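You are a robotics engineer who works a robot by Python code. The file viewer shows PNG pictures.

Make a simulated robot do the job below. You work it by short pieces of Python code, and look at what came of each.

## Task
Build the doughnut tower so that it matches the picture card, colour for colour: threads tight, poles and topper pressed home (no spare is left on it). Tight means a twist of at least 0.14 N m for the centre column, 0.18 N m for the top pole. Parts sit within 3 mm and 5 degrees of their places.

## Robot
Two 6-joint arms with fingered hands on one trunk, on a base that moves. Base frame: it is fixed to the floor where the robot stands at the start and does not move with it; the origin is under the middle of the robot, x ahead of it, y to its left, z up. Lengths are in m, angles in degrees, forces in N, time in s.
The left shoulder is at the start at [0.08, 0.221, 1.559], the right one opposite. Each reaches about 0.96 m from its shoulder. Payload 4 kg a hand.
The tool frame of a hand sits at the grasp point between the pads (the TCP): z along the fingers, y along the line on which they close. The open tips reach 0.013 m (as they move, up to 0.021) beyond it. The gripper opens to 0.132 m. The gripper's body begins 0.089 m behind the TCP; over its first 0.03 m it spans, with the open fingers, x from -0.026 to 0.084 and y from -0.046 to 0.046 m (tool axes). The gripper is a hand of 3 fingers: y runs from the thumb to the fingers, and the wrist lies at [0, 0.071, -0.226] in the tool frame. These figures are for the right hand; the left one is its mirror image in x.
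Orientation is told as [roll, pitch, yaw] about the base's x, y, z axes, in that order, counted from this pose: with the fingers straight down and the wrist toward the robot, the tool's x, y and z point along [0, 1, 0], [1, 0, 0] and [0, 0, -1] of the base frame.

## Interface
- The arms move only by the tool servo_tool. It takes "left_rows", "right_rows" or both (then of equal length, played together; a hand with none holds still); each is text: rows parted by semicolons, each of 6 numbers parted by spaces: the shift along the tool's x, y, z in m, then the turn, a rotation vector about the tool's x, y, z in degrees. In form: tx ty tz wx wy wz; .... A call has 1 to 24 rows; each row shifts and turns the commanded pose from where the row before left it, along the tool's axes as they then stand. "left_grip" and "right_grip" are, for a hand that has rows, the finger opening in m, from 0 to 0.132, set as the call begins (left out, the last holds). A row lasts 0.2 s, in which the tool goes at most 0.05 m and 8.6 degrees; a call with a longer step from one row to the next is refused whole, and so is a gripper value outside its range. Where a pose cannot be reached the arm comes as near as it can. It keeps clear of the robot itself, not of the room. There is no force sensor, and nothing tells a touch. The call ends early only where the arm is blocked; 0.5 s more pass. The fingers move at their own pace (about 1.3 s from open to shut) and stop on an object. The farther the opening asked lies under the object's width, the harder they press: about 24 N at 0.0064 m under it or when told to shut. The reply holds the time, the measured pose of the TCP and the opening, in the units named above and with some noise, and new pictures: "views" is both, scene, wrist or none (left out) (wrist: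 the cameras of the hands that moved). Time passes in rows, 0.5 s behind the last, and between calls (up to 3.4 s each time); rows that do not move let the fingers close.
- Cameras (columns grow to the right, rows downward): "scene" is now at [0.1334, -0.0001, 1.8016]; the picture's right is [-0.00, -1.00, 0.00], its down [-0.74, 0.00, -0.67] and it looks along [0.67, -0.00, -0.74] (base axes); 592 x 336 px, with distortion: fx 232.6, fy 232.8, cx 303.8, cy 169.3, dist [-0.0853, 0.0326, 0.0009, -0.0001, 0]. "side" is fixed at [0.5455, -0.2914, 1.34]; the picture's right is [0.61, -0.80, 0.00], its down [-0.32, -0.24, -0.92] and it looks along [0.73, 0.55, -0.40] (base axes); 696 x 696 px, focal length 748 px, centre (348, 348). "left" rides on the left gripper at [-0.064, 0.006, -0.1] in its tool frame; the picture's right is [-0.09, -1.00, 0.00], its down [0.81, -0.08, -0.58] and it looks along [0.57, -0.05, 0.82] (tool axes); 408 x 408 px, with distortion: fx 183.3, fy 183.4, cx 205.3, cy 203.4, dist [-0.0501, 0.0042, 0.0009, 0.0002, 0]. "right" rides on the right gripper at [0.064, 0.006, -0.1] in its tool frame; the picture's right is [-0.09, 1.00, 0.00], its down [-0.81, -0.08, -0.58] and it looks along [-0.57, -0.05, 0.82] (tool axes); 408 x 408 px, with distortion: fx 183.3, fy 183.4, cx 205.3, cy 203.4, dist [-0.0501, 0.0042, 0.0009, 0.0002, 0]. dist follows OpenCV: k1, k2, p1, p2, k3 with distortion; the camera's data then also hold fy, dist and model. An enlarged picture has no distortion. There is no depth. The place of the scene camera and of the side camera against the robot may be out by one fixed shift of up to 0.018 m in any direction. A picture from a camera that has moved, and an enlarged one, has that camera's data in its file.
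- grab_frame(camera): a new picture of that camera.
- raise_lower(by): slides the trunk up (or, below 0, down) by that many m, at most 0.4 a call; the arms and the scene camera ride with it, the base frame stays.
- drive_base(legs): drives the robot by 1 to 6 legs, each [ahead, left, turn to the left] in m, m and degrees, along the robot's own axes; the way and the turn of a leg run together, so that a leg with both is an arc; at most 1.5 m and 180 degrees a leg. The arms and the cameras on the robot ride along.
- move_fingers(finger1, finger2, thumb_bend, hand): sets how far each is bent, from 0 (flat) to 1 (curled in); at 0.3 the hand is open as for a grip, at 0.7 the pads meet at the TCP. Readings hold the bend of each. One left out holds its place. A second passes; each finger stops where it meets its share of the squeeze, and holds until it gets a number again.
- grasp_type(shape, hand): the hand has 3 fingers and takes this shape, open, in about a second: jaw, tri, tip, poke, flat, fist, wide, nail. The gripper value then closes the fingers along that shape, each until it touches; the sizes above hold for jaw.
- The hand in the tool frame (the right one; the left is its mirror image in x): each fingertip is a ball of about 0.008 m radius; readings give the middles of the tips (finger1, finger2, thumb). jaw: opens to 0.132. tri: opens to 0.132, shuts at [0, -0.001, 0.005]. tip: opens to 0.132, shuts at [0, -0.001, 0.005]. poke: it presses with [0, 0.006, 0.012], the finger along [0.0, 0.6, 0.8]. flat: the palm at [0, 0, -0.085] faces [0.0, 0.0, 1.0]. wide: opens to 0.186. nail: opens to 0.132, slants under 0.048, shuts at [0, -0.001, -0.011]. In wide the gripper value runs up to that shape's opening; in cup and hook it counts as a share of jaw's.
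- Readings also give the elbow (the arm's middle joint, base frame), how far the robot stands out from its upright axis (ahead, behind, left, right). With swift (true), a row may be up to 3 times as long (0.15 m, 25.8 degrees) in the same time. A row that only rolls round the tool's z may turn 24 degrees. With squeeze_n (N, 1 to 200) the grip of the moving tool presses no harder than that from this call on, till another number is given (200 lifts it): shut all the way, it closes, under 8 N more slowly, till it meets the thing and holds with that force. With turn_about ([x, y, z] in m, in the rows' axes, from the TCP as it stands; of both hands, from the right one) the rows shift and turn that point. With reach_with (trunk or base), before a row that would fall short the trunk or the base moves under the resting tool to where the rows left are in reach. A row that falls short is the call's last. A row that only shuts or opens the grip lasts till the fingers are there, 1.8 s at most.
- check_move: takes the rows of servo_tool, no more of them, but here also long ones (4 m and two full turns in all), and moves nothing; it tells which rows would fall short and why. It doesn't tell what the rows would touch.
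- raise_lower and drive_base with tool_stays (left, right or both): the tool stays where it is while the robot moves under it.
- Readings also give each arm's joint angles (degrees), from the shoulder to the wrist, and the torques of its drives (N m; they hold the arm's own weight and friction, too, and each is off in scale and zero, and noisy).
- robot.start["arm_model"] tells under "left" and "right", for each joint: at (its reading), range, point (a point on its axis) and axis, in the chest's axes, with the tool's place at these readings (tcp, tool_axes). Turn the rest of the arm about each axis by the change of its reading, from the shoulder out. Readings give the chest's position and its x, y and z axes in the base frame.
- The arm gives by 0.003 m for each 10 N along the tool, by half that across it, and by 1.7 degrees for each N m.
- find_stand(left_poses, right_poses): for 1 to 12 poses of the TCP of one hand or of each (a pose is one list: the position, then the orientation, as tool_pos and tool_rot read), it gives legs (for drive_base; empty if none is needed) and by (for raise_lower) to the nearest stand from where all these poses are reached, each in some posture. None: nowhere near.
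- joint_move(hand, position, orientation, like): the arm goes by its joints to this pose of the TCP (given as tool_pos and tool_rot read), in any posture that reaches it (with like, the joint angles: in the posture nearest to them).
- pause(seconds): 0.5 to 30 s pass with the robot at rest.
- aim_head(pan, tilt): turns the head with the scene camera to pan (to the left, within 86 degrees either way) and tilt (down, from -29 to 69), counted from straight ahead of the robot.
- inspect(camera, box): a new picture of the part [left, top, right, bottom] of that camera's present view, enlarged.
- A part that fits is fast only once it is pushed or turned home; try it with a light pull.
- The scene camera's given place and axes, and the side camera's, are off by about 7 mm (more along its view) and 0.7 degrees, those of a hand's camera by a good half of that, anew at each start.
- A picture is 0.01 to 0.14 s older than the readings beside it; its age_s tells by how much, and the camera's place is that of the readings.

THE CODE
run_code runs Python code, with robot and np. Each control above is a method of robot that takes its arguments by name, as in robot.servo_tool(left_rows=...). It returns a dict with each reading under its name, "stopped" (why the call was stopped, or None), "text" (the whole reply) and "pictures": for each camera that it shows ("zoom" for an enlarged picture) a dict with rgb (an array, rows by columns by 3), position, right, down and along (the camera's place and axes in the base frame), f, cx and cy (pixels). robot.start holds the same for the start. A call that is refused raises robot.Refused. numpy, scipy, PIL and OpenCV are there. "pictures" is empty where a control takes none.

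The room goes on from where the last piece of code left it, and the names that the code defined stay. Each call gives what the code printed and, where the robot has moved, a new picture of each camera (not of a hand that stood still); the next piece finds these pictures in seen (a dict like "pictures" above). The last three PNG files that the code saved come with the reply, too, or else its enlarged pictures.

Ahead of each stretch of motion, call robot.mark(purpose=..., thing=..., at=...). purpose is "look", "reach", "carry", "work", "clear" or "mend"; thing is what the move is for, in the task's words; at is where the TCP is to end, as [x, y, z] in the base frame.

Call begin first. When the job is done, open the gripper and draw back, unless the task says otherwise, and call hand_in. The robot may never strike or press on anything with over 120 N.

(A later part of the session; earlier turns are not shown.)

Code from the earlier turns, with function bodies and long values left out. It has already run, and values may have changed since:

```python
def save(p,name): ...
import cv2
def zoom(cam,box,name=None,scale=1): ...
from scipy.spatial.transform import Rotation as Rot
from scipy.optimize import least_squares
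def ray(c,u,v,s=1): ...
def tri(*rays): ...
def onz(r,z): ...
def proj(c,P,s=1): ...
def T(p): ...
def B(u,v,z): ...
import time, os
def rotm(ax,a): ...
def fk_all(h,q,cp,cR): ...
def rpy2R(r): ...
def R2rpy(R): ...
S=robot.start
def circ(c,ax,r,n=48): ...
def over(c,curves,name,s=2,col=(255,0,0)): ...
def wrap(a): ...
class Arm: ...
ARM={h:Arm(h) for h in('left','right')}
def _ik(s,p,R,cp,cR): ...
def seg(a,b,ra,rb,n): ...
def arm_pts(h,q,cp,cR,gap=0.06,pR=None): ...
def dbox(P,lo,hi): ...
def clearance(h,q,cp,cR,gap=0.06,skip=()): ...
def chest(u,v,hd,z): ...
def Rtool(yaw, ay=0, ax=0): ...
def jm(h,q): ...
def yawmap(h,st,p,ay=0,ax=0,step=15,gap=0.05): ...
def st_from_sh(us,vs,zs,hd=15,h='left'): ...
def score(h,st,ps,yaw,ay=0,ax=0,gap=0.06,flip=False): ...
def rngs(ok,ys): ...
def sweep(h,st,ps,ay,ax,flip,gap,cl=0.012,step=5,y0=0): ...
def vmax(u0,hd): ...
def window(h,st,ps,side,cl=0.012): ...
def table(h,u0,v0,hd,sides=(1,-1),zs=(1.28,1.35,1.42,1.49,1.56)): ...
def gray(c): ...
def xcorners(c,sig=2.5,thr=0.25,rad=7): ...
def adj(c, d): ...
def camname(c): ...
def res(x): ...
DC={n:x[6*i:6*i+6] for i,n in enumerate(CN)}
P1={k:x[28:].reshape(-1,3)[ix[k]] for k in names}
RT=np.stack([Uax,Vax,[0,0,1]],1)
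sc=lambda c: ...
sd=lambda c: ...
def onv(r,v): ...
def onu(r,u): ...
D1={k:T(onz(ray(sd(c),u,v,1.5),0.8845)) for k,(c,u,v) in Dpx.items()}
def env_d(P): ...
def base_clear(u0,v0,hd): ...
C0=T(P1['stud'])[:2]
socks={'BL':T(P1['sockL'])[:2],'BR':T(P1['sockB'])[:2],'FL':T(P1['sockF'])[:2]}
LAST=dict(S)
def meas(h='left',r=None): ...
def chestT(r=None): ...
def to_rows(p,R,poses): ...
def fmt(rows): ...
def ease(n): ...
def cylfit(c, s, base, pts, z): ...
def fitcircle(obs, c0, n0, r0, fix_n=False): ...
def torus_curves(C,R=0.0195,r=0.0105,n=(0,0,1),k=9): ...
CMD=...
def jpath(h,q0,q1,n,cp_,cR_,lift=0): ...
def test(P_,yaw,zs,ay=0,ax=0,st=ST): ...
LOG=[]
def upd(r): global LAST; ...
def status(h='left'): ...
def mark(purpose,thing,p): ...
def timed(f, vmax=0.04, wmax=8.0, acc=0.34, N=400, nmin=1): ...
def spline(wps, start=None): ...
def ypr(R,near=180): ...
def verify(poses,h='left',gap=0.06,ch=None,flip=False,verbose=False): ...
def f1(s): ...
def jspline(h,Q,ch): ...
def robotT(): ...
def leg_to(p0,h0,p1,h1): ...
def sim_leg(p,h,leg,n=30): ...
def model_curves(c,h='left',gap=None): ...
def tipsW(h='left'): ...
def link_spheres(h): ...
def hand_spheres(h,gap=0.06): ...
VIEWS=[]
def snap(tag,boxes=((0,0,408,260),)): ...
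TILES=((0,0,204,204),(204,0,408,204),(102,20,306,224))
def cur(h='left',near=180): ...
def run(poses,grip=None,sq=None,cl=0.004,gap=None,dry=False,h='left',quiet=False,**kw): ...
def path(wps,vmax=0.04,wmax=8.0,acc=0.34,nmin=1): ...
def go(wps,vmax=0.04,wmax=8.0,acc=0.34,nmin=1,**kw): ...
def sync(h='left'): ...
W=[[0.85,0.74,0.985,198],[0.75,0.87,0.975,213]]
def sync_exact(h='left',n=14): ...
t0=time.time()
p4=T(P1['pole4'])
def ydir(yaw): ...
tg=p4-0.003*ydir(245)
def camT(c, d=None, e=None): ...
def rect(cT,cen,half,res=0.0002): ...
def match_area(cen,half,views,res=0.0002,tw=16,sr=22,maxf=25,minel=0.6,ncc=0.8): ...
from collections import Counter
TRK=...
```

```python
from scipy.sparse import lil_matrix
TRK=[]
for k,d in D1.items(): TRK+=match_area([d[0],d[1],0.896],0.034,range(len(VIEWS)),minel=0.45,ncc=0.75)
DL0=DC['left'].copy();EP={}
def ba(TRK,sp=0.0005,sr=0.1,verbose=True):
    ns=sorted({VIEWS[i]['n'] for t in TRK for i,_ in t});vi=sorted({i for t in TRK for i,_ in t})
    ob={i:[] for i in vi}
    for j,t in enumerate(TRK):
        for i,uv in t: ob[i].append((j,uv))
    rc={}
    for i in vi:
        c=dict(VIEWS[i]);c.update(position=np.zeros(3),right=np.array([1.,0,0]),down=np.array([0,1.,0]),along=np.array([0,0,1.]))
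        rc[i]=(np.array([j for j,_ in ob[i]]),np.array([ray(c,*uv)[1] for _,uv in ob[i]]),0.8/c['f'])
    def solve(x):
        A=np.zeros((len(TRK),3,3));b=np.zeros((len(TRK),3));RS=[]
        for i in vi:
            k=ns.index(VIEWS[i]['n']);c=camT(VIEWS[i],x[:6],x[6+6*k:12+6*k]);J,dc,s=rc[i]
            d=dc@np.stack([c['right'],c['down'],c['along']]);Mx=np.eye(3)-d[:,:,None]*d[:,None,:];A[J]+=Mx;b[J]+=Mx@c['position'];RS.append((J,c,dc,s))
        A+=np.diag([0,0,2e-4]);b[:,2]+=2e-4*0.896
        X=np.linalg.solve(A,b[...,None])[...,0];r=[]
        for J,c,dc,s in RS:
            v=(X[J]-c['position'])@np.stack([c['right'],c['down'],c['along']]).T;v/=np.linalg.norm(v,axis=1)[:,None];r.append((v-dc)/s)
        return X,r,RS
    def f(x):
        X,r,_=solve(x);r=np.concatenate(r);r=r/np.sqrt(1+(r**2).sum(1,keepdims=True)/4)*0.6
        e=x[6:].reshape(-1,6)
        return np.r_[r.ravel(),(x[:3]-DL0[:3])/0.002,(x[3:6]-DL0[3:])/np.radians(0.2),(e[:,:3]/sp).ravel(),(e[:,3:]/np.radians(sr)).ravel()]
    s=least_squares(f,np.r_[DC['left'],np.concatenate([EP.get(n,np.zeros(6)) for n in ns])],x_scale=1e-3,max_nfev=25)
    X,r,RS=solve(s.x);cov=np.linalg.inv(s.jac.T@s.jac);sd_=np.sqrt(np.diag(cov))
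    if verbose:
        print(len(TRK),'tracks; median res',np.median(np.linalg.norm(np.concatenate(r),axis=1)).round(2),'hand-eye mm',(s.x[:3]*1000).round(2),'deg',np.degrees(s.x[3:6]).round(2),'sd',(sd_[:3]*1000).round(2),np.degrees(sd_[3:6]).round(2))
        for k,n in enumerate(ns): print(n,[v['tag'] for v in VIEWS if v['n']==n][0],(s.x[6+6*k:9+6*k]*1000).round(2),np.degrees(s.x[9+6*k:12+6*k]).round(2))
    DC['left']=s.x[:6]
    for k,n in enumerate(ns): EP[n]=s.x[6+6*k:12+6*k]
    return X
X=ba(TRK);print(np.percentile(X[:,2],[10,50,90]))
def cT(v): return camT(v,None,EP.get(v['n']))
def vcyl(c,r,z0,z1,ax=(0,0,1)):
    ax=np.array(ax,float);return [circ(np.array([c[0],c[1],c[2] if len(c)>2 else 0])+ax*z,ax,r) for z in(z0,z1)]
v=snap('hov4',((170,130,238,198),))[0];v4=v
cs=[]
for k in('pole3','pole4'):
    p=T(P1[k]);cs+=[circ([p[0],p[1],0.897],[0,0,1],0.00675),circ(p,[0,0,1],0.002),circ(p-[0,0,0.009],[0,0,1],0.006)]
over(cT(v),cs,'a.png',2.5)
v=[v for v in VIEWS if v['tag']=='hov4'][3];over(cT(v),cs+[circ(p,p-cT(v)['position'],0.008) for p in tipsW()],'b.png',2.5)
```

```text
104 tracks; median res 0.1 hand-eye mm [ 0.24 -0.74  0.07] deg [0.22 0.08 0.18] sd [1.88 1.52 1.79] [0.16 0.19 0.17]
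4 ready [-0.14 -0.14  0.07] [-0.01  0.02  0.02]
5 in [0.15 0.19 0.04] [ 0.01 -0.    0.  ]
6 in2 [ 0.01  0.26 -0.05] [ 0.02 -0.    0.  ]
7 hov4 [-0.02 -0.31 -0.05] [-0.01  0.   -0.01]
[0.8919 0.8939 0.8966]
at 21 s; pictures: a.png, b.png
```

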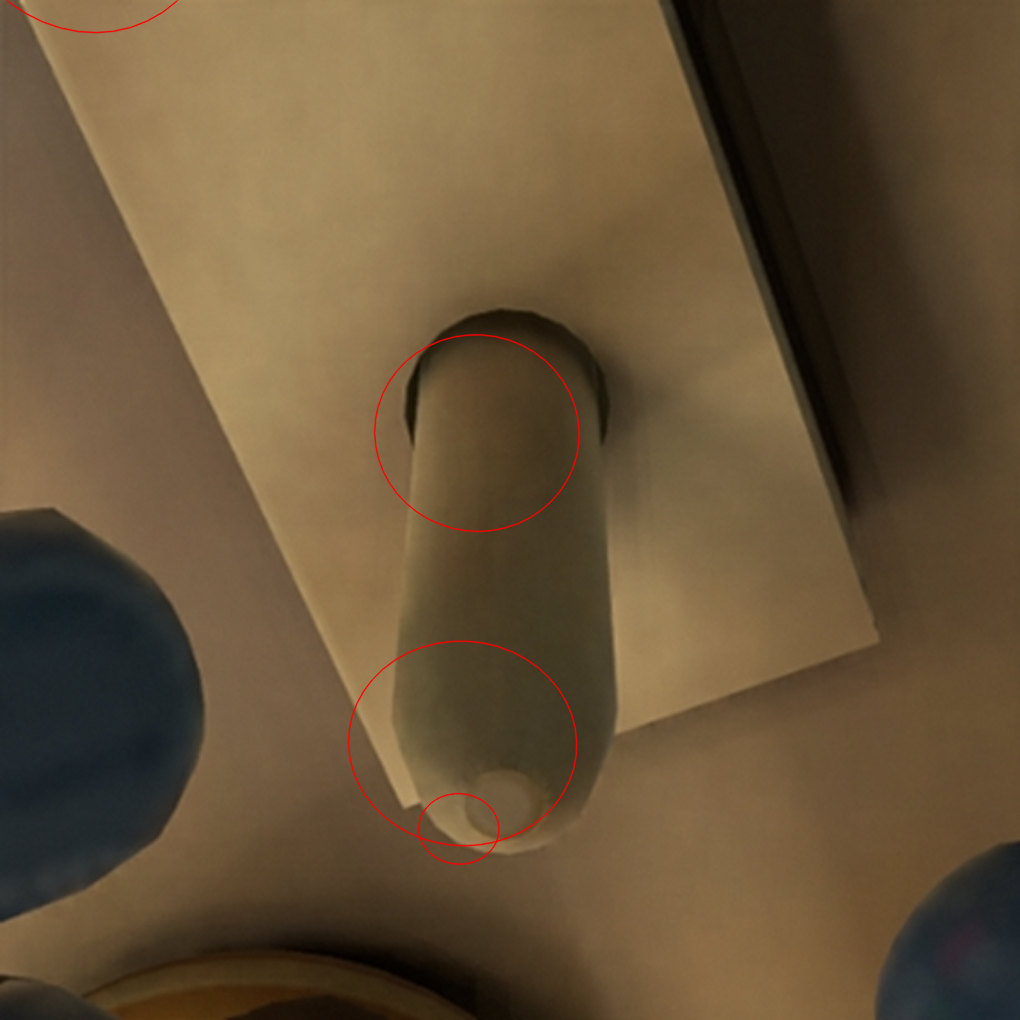

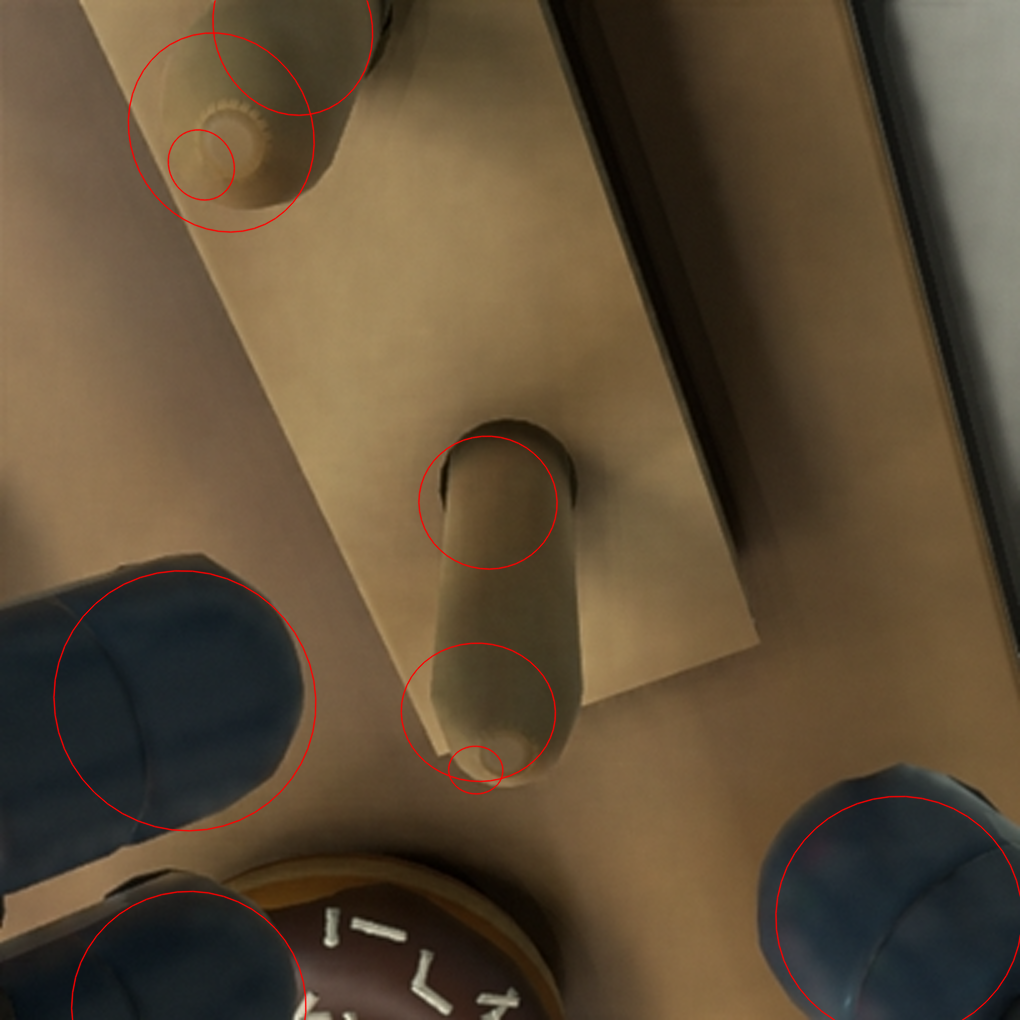

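```python
vt_=[v for v in VIEWS if v['tag']=='hov4'][3]
TIPOBS=[(vt_,np.array([[-0.012,0.0232,0.005],[0.012,0.0232,0.005],[0,-0.0238,0.004]]),np.array([[172,684],[178,988],[880,890]])/2.5)]
def tipres(d):
    r=[]
    for v,tp,uv in TIPOBS:
        p,R=v['pose'];c=camT(v,d);r.append(((proj(c,p+tp@R.T)-uv)/(c['f']*0.0005/0.125)).ravel())
    return np.concatenate(r)
import inspect as _i
def ba(TRK,sp=0.0005,sr=0.1,verbose=True):
    ns=sorted({VIEWS[i]['n'] for t in TRK for i,_ in t});vi=sorted({i for t in TRK for i,_ in t})
    ob={i:[] for i in vi}
    for j,t in enumerate(TRK):
        for i,uv in t: ob[i].append((j,uv))
    rc={}
    for i in vi:
        c=dict(VIEWS[i]);c.update(position=np.zeros(3),right=np.array([1.,0,0]),down=np.array([0,1.,0]),along=np.array([0,0,1.]))
        rc[i]=(np.array([j for j,_ in ob[i]]),np.array([ray(c,*uv)[1] for _,uv in ob[i]]),0.5/c['f'])
    def solve(x):
        A=np.zeros((len(TRK),3,3));b=np.zeros((len(TRK),3));RS=[]
        for i in vi:
            k=ns.index(VIEWS[i]['n']);c=camT(VIEWS[i],x[:6],x[6+6*k:12+6*k]);J,dc,s=rc[i]
            d=dc@np.stack([c['right'],c['down'],c['along']]);Mx=np.eye(3)-d[:,:,None]*d[:,None,:];A[J]+=Mx;b[J]+=Mx@c['position'];RS.append((J,c,dc,s))
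        A+=np.diag([0,0,2e-4]);b[:,2]+=2e-4*0.89
        X=np.linalg.solve(A,b[...,None])[...,0];r=[]
        for J,c,dc,s in RS:
            v=(X[J]-c['position'])@np.stack([c['right'],c['down'],c['along']]).T;v/=np.linalg.norm(v,axis=1)[:,None];r.append((v-dc)/s)
        return X,r,RS
    def f(x):
        X,r,_=solve(x);r=np.concatenate(r);r=r/np.sqrt(1+(r**2).sum(1,keepdims=True)/4)*0.7
        e=x[6:].reshape(-1,6)
        return np.r_[r.ravel(),tipres(x[:6]),(x[:3]-DL0[:3])/0.002,(x[3:6]-DL0[3:])/np.radians(0.2),(e[:,:3]/sp).ravel(),(e[:,3:]/np.radians(sr)).ravel()]
    s=least_squares(f,np.r_[DC['left'],np.concatenate([EP.get(n,np.zeros(6)) for n in ns])],x_scale=1e-3,max_nfev=25)
    X,r,RS=solve(s.x);cov=np.linalg.inv(s.jac.T@s.jac);sd_=np.sqrt(np.diag(cov))
    if verbose:
        print(len(TRK),'tracks; median res',np.median(np.linalg.norm(np.concatenate(r),axis=1)).round(2),'hand-eye mm',(s.x[:3]*1000).round(2),'deg',np.degrees(s.x[3:6]).round(2),'sd',(sd_[:3]*1000).round(2),np.degrees(sd_[3:6]).round(2),'tips',tipres(s.x[:6]).round(1))
        for k,n in enumerate(ns): print(n,[v['tag'] for v in VIEWS if v['n']==n][0],(s.x[6+6*k:9+6*k]*1000).round(2),np.degrees(s.x[9+6*k:12+6*k]).round(2))
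    DC['left']=s.x[:6]
    for k,n in enumerate(ns): EP[n]=s.x[6+6*k:12+6*k]
    return X
X=ba(TRK);print(np.percentile(X[:,2],[10,50,90]))
vin=[v for v in VIEWS if v['tag']=='in2']
print('rack corner',tri(ray(cT(v4),405,808,2.5),ray(cT(vin[2]),155,81)))
print('hole4',onz(ray(cT(v4),507,408,2.5),0.8965),'tip4',onz(ray(cT(v4),503,804,2.5),0.9500))
print('tip3',onz(ray(cT(vt_),232,143,2.5),0.95))
over(cT(vin[2]),[],'a.png',2.5)
```

```text
104 tracks; median res 0.14 hand-eye mm [ 0.78  0.66 -0.72] deg [0.22 0.06 0.27] sd [0.47 0.4  1.08] [0.14 0.17 0.14] tips [ 0.1 -1.   0.2 -0.1 -0.2  1.4]
4 ready [-0.19 -0.18  0.1 ] [-0.01  0.02  0.02]
5 in [0.19 0.29 0.06] [ 0.02 -0.    0.01]
6 in2 [ 0.04  0.37 -0.06] [0.03 0.   0.01]
7 hov4 [-0.05 -0.48 -0.1 ] [-0.02  0.   -0.04]
[0.8927 0.8947 0.8977]
rack corner (array([0.6846, 0.9197, 0.8924]), [np.float64(0.0003758814172813151), np.float64(0.00037588141728118346)])
hole4 [0.6569 0.9377 0.8965] tip4 [0.6576 0.9376 0.95  ]
tip3 [0.6121 0.9367 0.95  ]
at 21 s; pictures: a.png
```

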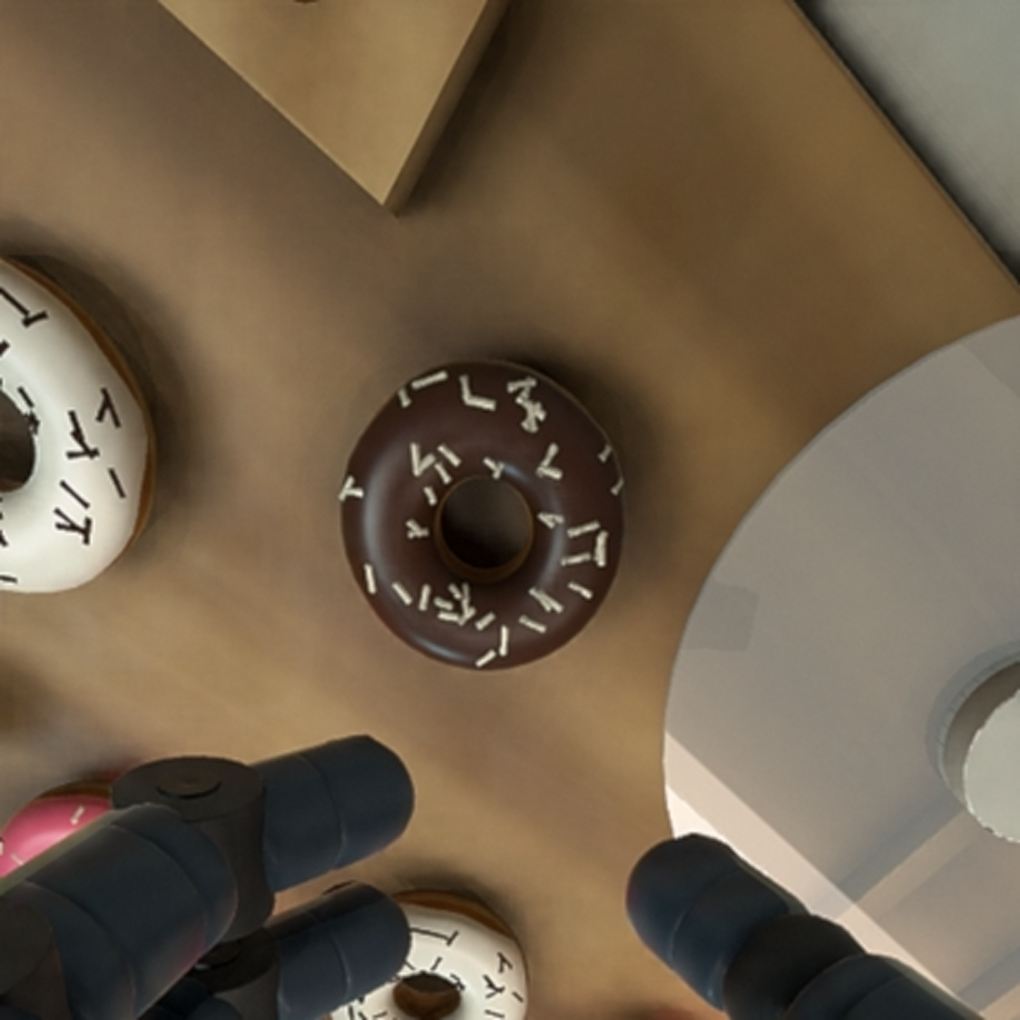

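```python
p4=np.array([0.6573,0.9377,0.95]);tg=p4-0.003*ydir(245)
mark('reach','pole',[*tg[:2],0.931])
go([[tg[0],tg[1]-0.0005,0.931,245]],vmax=0.02)
v=snap('at4',((170,150,238,218),(130,120,280,270))+TILES);vA=v[0]
def polecurves(p,z0=0.8945): return [circ([p[0],p[1],z0],[0,0,1],0.00675),circ(p,[0,0,1],0.002),circ(p-[0,0,0.009],[0,0,1],0.006)]
over(cT(v[1]),polecurves(p4)+[circ(p,p-cT(v[1])['position'],0.008) for p in tipsW()],'a.png',2.5)
p,R=meas();print(R.T@(p4-p))
```

```text
5 rows ((0.0387, 'wrist-shelf', 1), 15.4, 'maxdq', 2.1) every row is in reach
t 22.2 left p [0.6583 0.9402 0.9306] err mm [-0.3  0.3 -0.4] rot [-0.14  0.18 -0.15] gap 0.0301 q [78.4, 10.4, 0.0, 115.5, 20.1, -90.7, 154.0] chest z 1.349 stopped None
[ 0.0002  0.0028 -0.0194]
at 22 s; pictures: scene, left, side, a.png
```

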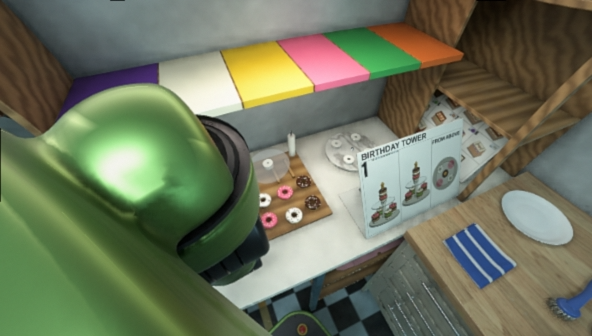

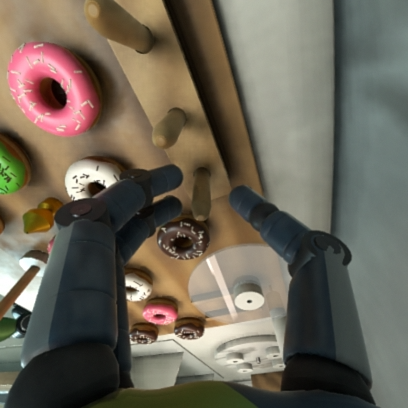

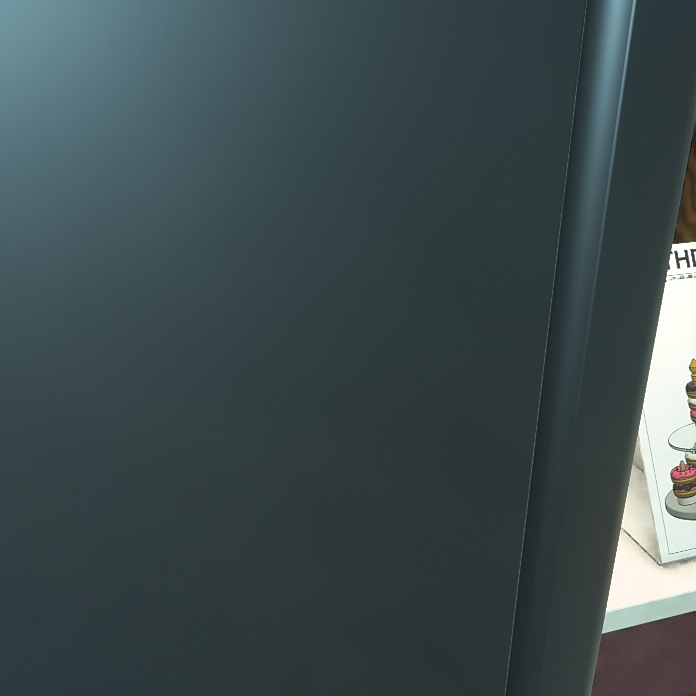

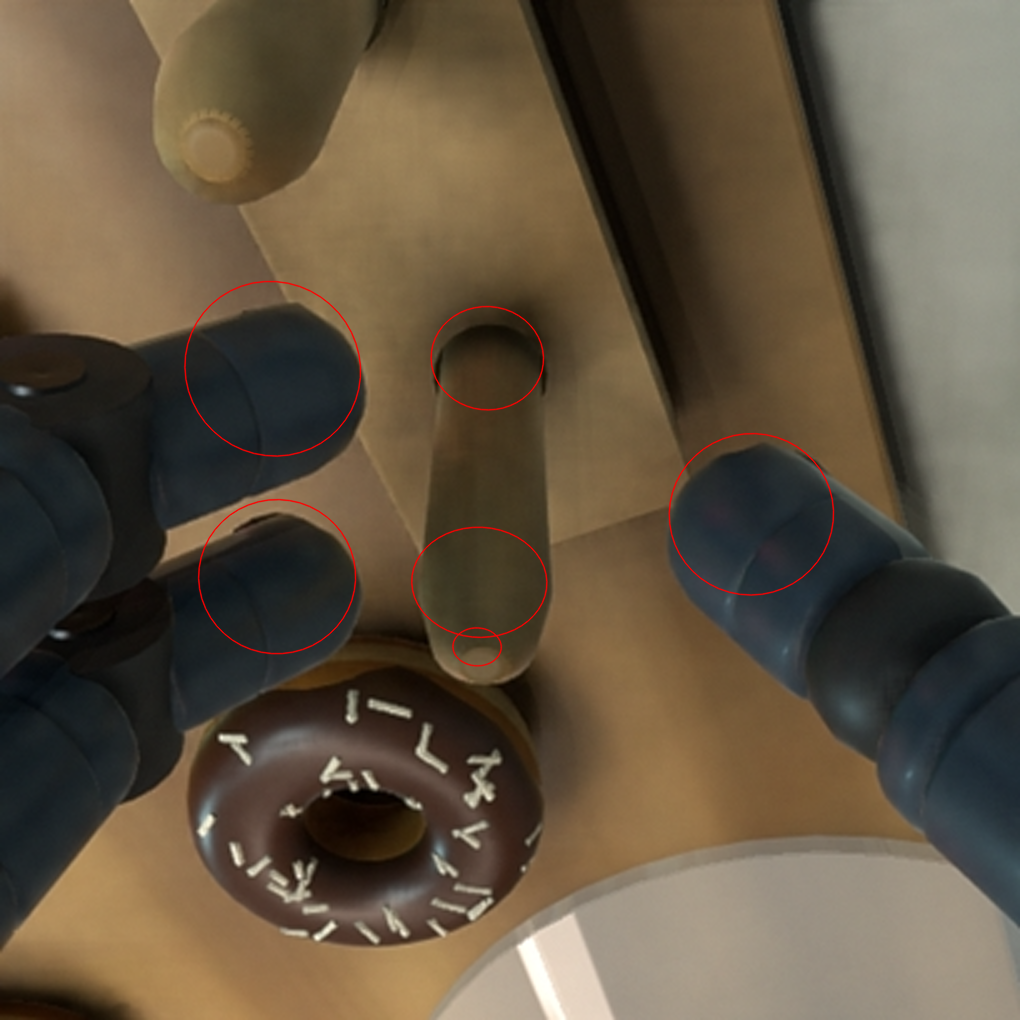

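```python
seenn=set()
for v in VIEWS:
    if v['n'] in seenn: continue
    seenn.add(v['n']);c=camT(v,np.zeros(6));Rc=np.stack([c['right'],c['down'],c['along']],1);L=LOG[v['n']-1]
    _,pf,Rf=fk_all('left',np.array(L['left_joint angles']),*chestT(L))
    print(v['tag'],v['age_s'])
    for nm,(p,R) in(('meas',v['pose']),('cmd',v['cmd']),('fk',(pf,Rf))):
        print('   ',nm,((R.T@(c['position']-p))*1000).round(2),Rot.from_matrix(R.T@Rc).as_euler('xyz',degrees=True).round(2))
c=camT(S['pictures']['left'],np.zeros(6));p,R=meas('left',S);print((R.T@(c['position']-p))*1000,Rot.from_matrix(R.T@np.stack([c['right'],c['down'],c['along']],1)).as_euler('xyz',degrees=True))
```

```text
ready 0.103
    meas [-64.58   6.34 -99.41] [-35.22   0.08 -95.29]
    cmd [-64.58   6.34 -99.41] [-35.22   0.08 -95.29]
    fk [-64.3    2.43 -97.56] [-35.25  -0.14 -95.3 ]
in 0.113
    meas [-63.12   5.63 -97.61] [-35.12   0.01 -95.24]
    cmd [ -62.88    6.28 -100.  ] [-35.22  -0.   -95.29]
    fk [-61.56   2.73 -98.21] [-35.16  -0.26 -95.28]
in2 0.107
    meas [-63.11   5.73 -97.61] [-35.12   0.01 -95.24]
    cmd [ -62.97    6.39 -100.3 ] [-35.22  -0.   -95.29]
    fk [-62.44   2.01 -97.17] [-35.03  -0.17 -95.29]
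hov4 0.104
    meas [-65.04   7.01 -98.16] [-35.01  -0.02 -95.26]
    cmd [-65.6    5.04 -98.1 ] [-34.89  -0.21 -95.11]
    fk [-62.19   3.11 -97.12] [-34.86  -0.16 -95.24]
at4 0.102
    meas [-63.01   6.64 -97.77] [-35.05   0.07 -95.26]
    cmd [-63.25   5.95 -97.5 ] [-34.94  -0.12 -95.11]
    fk [-60.91   3.25 -97.26] [-34.94  -0.04 -95.27]
[-66.7743   5.4256 -99.7932] [-35.1874   0.0276 -95.3256]
at 22 s; pictures: none, as the robot has not moved
```

```python
for v in VIEWS: v.setdefault('orig',{k:np.array(v[k]) for k in('position','right','down','along')})
MP=np.array([-0.064,0.006,-0.099]);MR=Rot.from_euler('xyz',[-35.13,0.02,-95.27],degrees=True).as_matrix()
def setsrc(src):
    for v in VIEWS:
        v.setdefault('orig',{k:np.array(v[k]) for k in('position','right','down','along')})
        if src=='cam': v.update(v['orig']);continue
        if src=='fk':
            L=LOG[v['n']-1];_,p,R=fk_all('left',np.array(L['left_joint angles']),*chestT(L))
        else: p,R=v['pose' if src=='meas' else 'cmd']
        if src=='cmd' and v['n']<=6: p=p+np.array([-0.18,-0.63,1.95])/1000
        Rc=RT@R@MR;v['position']=RT@(p+R@MP);v['right'],v['down'],v['along']=Rc.T
setsrc('cam');TRK=[]
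for k,d in D1.items(): TRK+=match_area([d[0],d[1],0.895],0.034,range(len(VIEWS)),minel=0.45,ncc=0.75)
for src in('cam','meas','cmd','fk'):
    setsrc(src);EP.clear();print(src);X=ba(TRK,sp=0.001,sr=0.1);print(np.percentile(X[:,2],[10,50,90]))
```

```text
cam
140 tracks; median res 0.18 hand-eye mm [ 0.81  0.65 -0.61] deg [0.21 0.04 0.34] sd [0.47 0.42 1.11] [0.14 0.18 0.15] tips [-0.  -1.   0.2 -0.1 -0.1  1.3]
4 ready [-0.06 -0.01  0.21] [0.   0.01 0.02]
5 in [0.16 0.33 0.1 ] [ 0.02 -0.    0.02]
6 in2 [ 0.01  0.41 -0.05] [0.02 0.   0.03]
7 hov4 [ 0.79 -0.67  0.04] [-0.02 -0.03 -0.04]
8 at4 [-0.9  -0.06 -0.3 ] [-0.01  0.03 -0.03]
[0.8934 0.8956 0.8974]
meas
140 tracks; median res 0.18 hand-eye mm [-0.23 -0.74 -0.51] deg [0.32 0.07 0.33] sd [0.47 0.42 1.11] [0.14 0.18 0.15] tips [-0.1 -1.1  0.1 -0.1 -0.1  1.2]
4 ready [-0.14  0.02  0.75] [0.01 0.02 0.03]
5 in [ 0.19  0.22 -0.3 ] [ 0.01 -0.01  0.  ]
6 in2 [-0.03  0.23 -0.45] [ 0.02 -0.01  0.01]
7 hov4 [-0.21 -0.38  0.12] [-0.02  0.01 -0.03]
8 at4 [ 0.2  -0.09 -0.12] [ 0.01  0.01 -0.02]
[0.895  0.8976 0.8984]
cmd
140 tracks; median res 0.2 hand-eye mm [ 1.28 -1.29 -0.5 ] deg [0.34 0.05 0.33] sd [0.47 0.42 1.1 ] [0.14 0.18 0.15] tips [-0.  -1.2  0.  -0.2 -0.   1.2]
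4 ready [ 0.26  0.24 -0.17] [ 0.01 -0.02  0.01]
5 in [-0.01 -0.28  0.11] [ 0.03 -0.01  0.04]
6 in2 [-0.28 -0.19  0.25] [0.03 0.   0.05]
7 hov4 [-0.11  0.59  0.12] [-0.05  0.   -0.07]
8 at4 [ 0.14 -0.36 -0.32] [-0.01  0.02 -0.04]
[0.8946 0.8974 0.898 ]
fk
140 tracks; median res 0.18 hand-eye mm [3.07 0.91 1.18] deg [0.29 0.08 0.38] sd [0.47 0.42 1.12] [0.14 0.18 0.15] tips [ 0.3 -0.7  0.5 -0.2 -0.5  1.2]
4 ready [0.15 0.27 0.44] [0.01 0.   0.02]
5 in [-0.03 -0.56  1.1 ] [-0.04  0.01  0.01]
6 in2 [-0.09  1.01 -0.28] [0.05 0.01 0.03]
7 hov4 [ 0.06 -0.5  -0.59] [-0.02  0.   -0.06]
8 at4 [-0.09 -0.22 -0.67] [ 0.03 -0.   -0.03]
[0.8936 0.8959 0.8968]
at 22 s; pictures: none, as the robot has not moved
```

```python
def blend(a,b,w):
    return a[0]*(1-w)+b[0]*w,Rot.from_rotvec(Rot.from_matrix(b[1]@a[1].T).as_rotvec()*w).as_matrix()@a[1]
def setview(v,w=0.4):
    m=v.setdefault('meas',v['pose']);c=v['cmd']
    if v['n']<=6: c=(c[0]+np.array([-0.18,-0.63,1.95])/1000,c[1])
    p,R=blend(m,c,w);v['pose']=(p,R);Rc=RT@R@MR;v['position']=RT@(p+R@MP);v['right'],v['down'],v['along']=Rc.T
def snap(tag,boxes=((0,0,408,260),),w=0.4):
    o=[]
    for b in boxes:
        z=zoom('left',b);z['tag']=tag;z['n']=len(LOG);z['pose']=meas();z['cmd']=CMD['left'];z['tips']=np.array(LAST['left_fingertips']);setview(z,w);VIEWS.append(z);o.append(z)
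    return o
for v in VIEWS: setview(v)
EP.clear();X=ba(TRK,sp=0.0004,sr=0.08);print(np.percentile(X[:,2],[10,50,90]))
vB=[v for v in VIEWS if v['tag']=='at4'][1]
t4=tri(ray(cT(v4),503,804,2.5),ray(cT(vB),484,659,2.5));h4=tri(ray(cT(v4),507,408,2.5),ray(cT(vB),490,376,2.5));t3=tri(ray(cT(vt_),232,143,2.5),ray(cT(vB),213,151,2.5))
print(t4,h4,t3)
def handpose(v):
    e=EP.get(v['n'],np.zeros(6));return v['pose'][0]+e[:3],Rot.from_rotvec(e[3:]).as_matrix()@v['pose'][1]
p,R=handpose(vB);print(R.T@(t4[0]-p),R.T@(h4[0]-p))
over(cT(vB),polecurves(t4[0],h4[0][2])+[circ(q,q-cT(vB)['position'],0.008) for q in p+TIPOBS[0][1]@R.T],'a.png',2.5)
```

```text
140 tracks; median res 0.19 hand-eye mm [-0.15 -0.65 -0.59] deg [0.36 0.03 0.35] sd [0.45 0.38 1.03] [0.12 0.16 0.12] tips [-0.1 -1.   0.1 -0.1 -0.2  1.2]
4 ready [0.   0.02 0.09] [0.01 0.01 0.01]
5 in [ 0.12  0.01 -0.08] [ 0.02 -0.02  0.01]
6 in2 [-0.11  0.05 -0.12] [ 0.02 -0.    0.02]
7 hov4 [-0.15  0.05  0.15] [-0.03  0.01 -0.04]
8 at4 [ 0.14 -0.13 -0.05] [-0.    0.01 -0.01]
[0.8954 0.8982 0.899 ]
(array([0.6589, 0.9371, 0.9477]), [np.float64(7.481287916838369e-06), np.float64(7.481287916728782e-06)]) (array([0.6573, 0.9376, 0.8957]), [np.float64(3.188388702632515e-05), np.float64(3.188388702607516e-05)]) (array([0.612 , 0.9367, 0.9511]), [np.float64(0.00010282240294747031), np.float64(0.00010282240294743356)])
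[ 0.0016  0.0025 -0.017 ] [-0.0001  0.0026  0.035 ]
at 22 s; pictures: a.png
```

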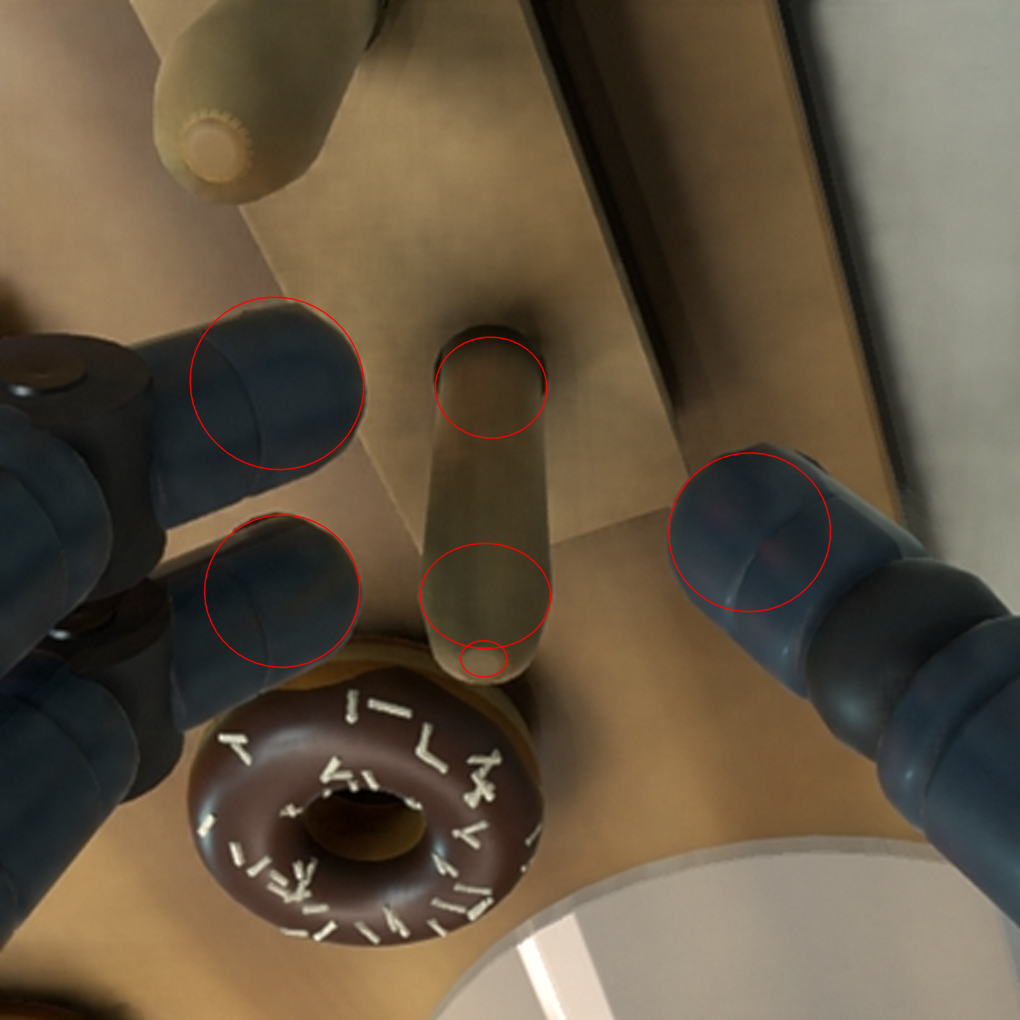

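```python
OBJ={k:(d[0],d[1],0.029,0.874,0.898) for k,d in D1.items()}
for k in('pole1','pole2','pole3'): p=T(P1[k]);OBJ[k]=(p[0]+0.0005,p[1]+0.002,0.006,0.874,0.951)
OBJ.update(column=(0.9636,0.966,0.014,0.874,0.979),colstud=(0.9636,0.966,0.003,0.97,1.007),toppole=(0.7083,0.683,0.006,0.874,0.977),knob=(0.7083,0.683,0.021,0.874,0.888),topper=(0.6452,0.773,0.0125,0.874,0.917),hub=(0.849,0.931,0.021,0.874,0.909),disc=(0.851,0.931,0.085,0.874,0.905),marble=(C0[0],C0[1],0.12,0.864,0.881))
for k,s in socks.items(): OBJ['sock'+k]=(s[0],s[1],0.022,0.88,0.8935)
HELD=None;SKIP=set()
def dcyl(P,o):
    d=np.stack([np.hypot(P[:,0]-o[0],P[:,1]-o[1])-o[2],np.maximum(o[3]-P[:,2],P[:,2]-o[4])],1);return np.linalg.norm(np.maximum(d,0),axis=1)+np.minimum(d.max(1),0)
def clearance(h,q,cp,cR,gap=0.06,skip=(),pR=None):
    o=arm_pts(h,q,cp,cR,gap)
    if pR is not None:
        p,R=pR
        for k,s in hand_spheres(h,gap).items(): o[k]=np.hstack([s[:,:3]@R.T+p,s[:,3:]])
        if HELD is not None: o['held']=np.hstack([HELD[:,:3]@R.T+p,HELD[:,3:]])
    ks=np.concatenate([[k]*len(s) for k,s in o.items()]);P_=np.vstack(list(o.values()));best=(9,None)
    D=env_d(P_[:,:3]);D['table']=D['table']+0.05*np.isin(ks,['fing','held'])
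    for k,c in OBJ.items():
        if k not in SKIP: D[k]=dcyl(P_[:,:3],c)
    for e,d in D.items():
        d=d-P_[:,3];i=d.argmin()
        if d[i]<best[0]: best=(d[i],str(ks[i])+'-'+e)
    return best
def verify(poses,h='left',gap=0.06,ch=None,flip=False,verbose=False):
    cp_,cR_=ch or chestT();best=(9,None,None);jmin=999;qs=[]
    for i,(p,R) in enumerate(poses):
        q=[q for q in ARM[h].ik(p,R,cp_,cR_) if (q[5]>0)==flip]
        if not q: return 'no ik at row %d'%(i+1)
        q=q[0];qs.append(q);c=clearance(h,q,cp_,cR_,gap,pR=(p,R));jmin=min(jmin,jm(h,q))
        if verbose: print(i+1,p,q.round(),round(c[0],3),c[1])
        if c[0]<best[0]: best=(round(float(c[0]),4),c[1],i+1)
    return best,round(float(jmin),1),'maxdq',round(float(np.abs(np.diff(qs,axis=0)).max()),1) if len(qs)>1 else 0
def grip(g,sq=None,n=1,h='left'):
    a={h+'_rows':'; '.join(['0 0 0 0 0 0']*n),h+'_grip':g}
    if sq: a['squeeze_n']=sq
    upd(robot.servo_tool(**a));status(h);print('tips',LAST[h+'_fingertips'],LAST[h+'_bend'])
mark('reach','pole',CMD['left'][0])
grip(0.0,sq=15)
v=snap('grip4',((130,120,280,270),))[0];p,R=v['pose']
over(cT(v),polecurves([0.6573,0.9376,0.951],0.8957)+[circ(q,q-cT(v)['position'],0.008) for q in p+v['tips']@R.T],'a.png',2.5)
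for k,s in socks.items(): print(k,[(y,verify([(np.r_[s,z],Rtool(y)) for z in(0.962,0.935)],gap=0.01)[:2]) for y in(150,170,190)])
```

```text
t 24.2 left p [0.6591 0.94   0.9297] err mm [ 0.5  0.1 -1.3] rot [-0.01  0.22 -0.15] gap 0.0009 q [78.4, 10.4, 0.0, 115.5, 20.1, -90.7, 154.0] chest z 1.349 stopped None
tips [[-0.0125, 0.0023, 0.003], [0.0129, 0.0039, 0.003], [-0.0002, -0.0044, 0.0007]] [0.72, 0.72, 0.74]
Traceback (most recent call last):
  File "code47", line 39, in <module>
    over(cT(v),polecurves([0.6573,0.9376,0.951],0.8957)+[circ(q,q-cT(v)['position'],0.008) for q in p+v['tips']@R.T],'a.png',2.5)
               ~~~~~~~~~~^^^^^^^^^^^^^^^^^^^^^^^^^^^^^^
  File "code43", line 6, in polecurves
    def polecurves(p,z0=0.8945): return [circ([p[0],p[1],z0],[0,0,1],0.00675),circ(p,[0,0,1],0.002),circ(p-[0,0,0.009],[0,0,1],0.006)]
                                                                                                         ~^~~~~~~~~~~~
TypeError: unsupported operand type(s) for -: 'list' and 'list'
at 24 s; pictures: scene, left, side, 152_zoom.png
```

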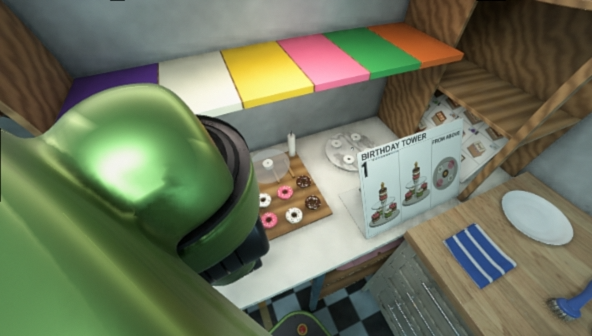

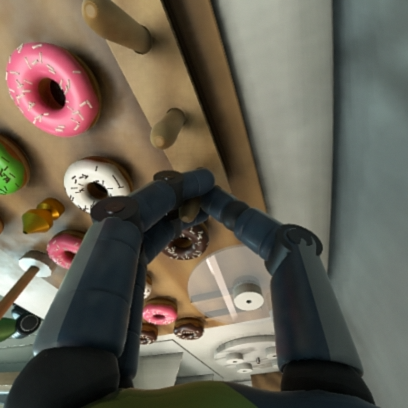

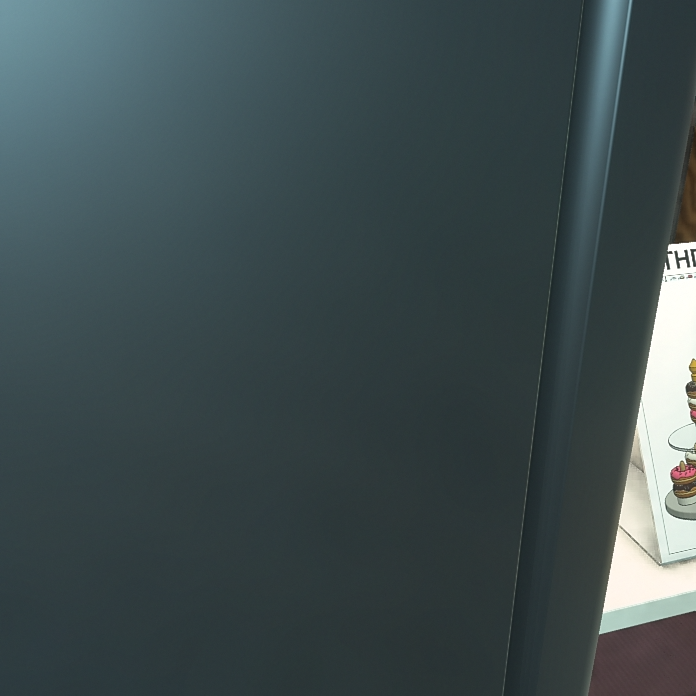

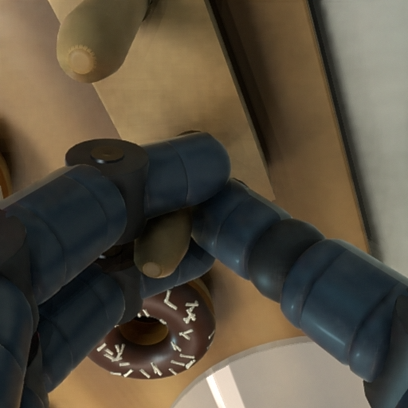

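```python
vg=VIEWS[-1]
def polecurves(p,z0=0.8945): p=np.array(p);return [circ([p[0],p[1],z0],[0,0,1],0.00675),circ(p,[0,0,1],0.002),circ(p-[0,0,0.009],[0,0,1],0.006)]
g1=gray(vB)[:120];g2=gray(vg)[:120];print('rack shift px',cv2.phaseCorrelate(g1,g2,cv2.createHanningWindow(g1.shape[::-1],cv2.CV_32F)))
mark('mend','pole',CMD['left'][0])
grip(0.014)
v=snap('rel4',((130,120,280,270),))[0];p,R=v['pose']
over(cT(v),polecurves([0.6573,0.9376,0.951],0.8957)+[circ(q,q-cT(v)['position'],0.008) for q in p+v['tips']@R.T],'a.png',2.5)
print('rack shift px',cv2.phaseCorrelate(g1,gray(v)[:120],cv2.createHanningWindow(g1.shape[::-1],cv2.CV_32F)))
```

```text
rack shift px ((-3.717574849343862, 1.0536469625174405), 0.8578686814249298)
t 25.6 left p [0.6591 0.939  0.9303] err mm [ 0.5 -0.9 -0.7] rot [-0.14  0.18 -0.15] gap 0.0151 q [78.4, 10.4, 0.0, 115.6, 20.1, -90.7, 154.0] chest z 1.349 stopped None
tips [[-0.0122, 0.016, 0.0058], [0.0119, 0.0161, 0.0056], [-0.0005, -0.0172, 0.0046]] [0.65, 0.65, 0.65]
rack shift px ((-35.95490924276257, 0.604129072036649), 0.2837859206729465)
at 26 s; pictures: scene, left, side, a.png
```

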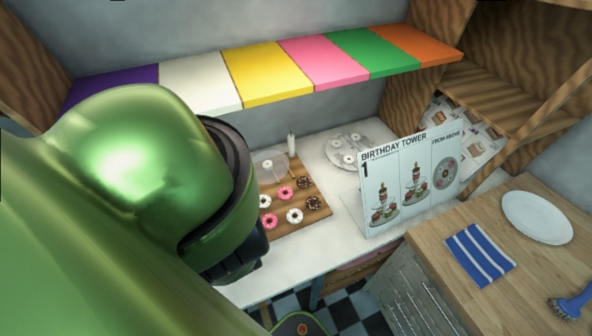

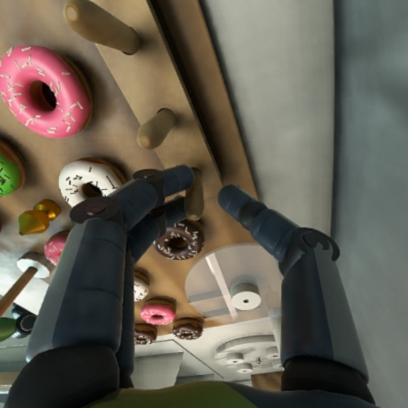

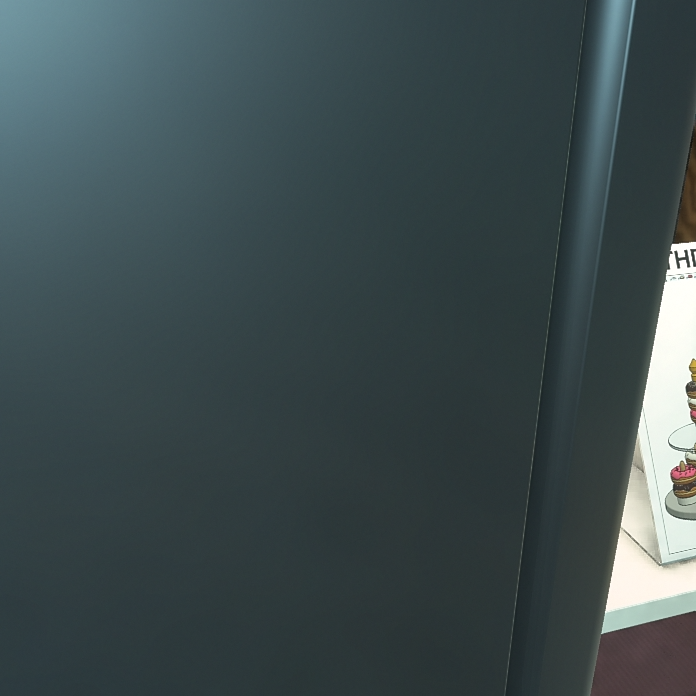

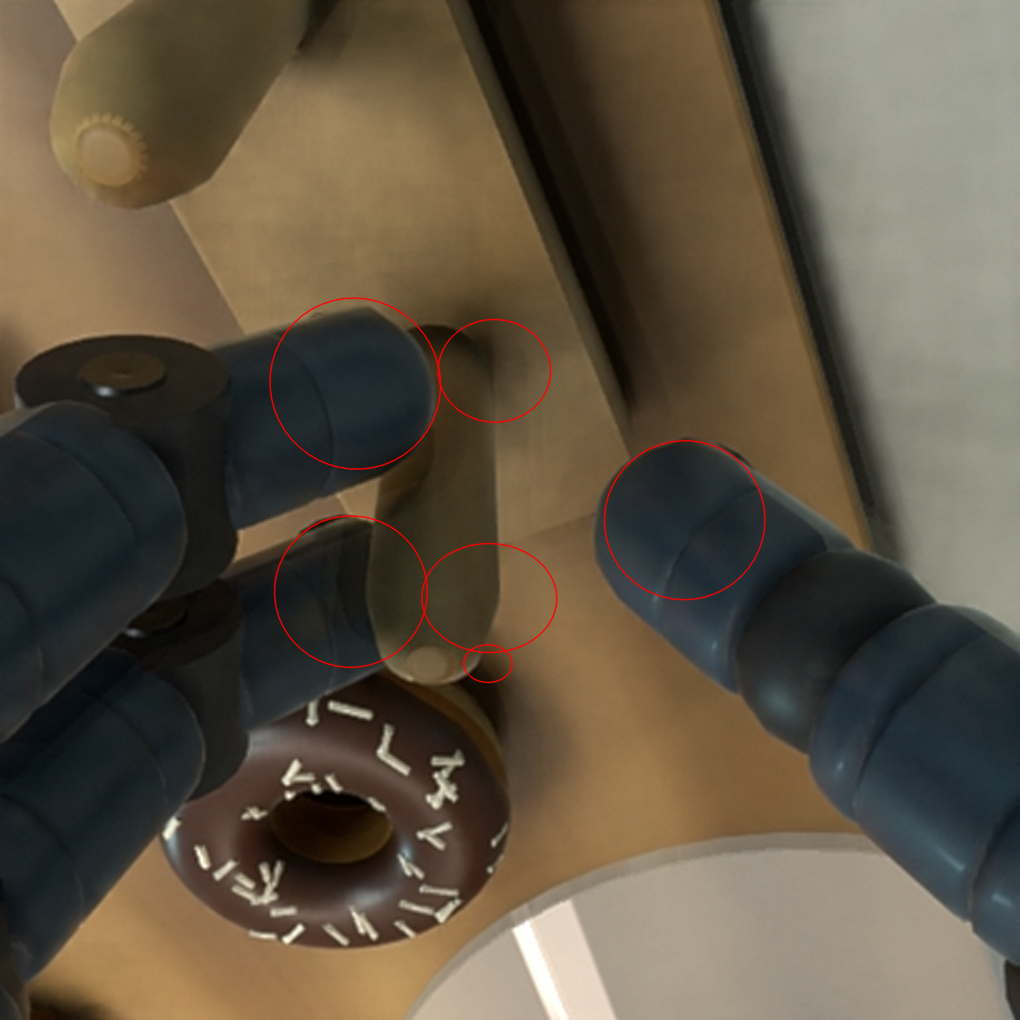

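```python
mark('mend','pole',CMD['left'][0])
upd(robot.grasp_type(shape='tip',hand='left'));status();print(LAST['left_fingertips'],LAST['left_bend'])
o=snap('open4',((130,120,280,270),(0,0,204,204),(0,100,204,304),(100,180,300,380),(0,0,408,408)))
v=o[-1];p,R=v['pose'];over(cT(v),[circ(q,q-cT(v)['position'],0.008) for q in p+v['tips']@R.T],'a.png',2.5)
```

```text
t 26.7 left p [0.6591 0.9391 0.9306] err mm [ 0.5 -0.8 -0.4] rot [-0.1   0.27 -0.15] gap 0.1313 q [78.4, 10.4, 0.0, 115.6, 20.1, -90.7, 154.0] chest z 1.349 stopped None
[[-0.0123, 0.0722, 0.0054], [0.0121, 0.0724, 0.0056], [0.0002, -0.0738, 0.0047]] [0.31, 0.31, 0.3]
at 27 s; pictures: scene, left, side, a.png
```

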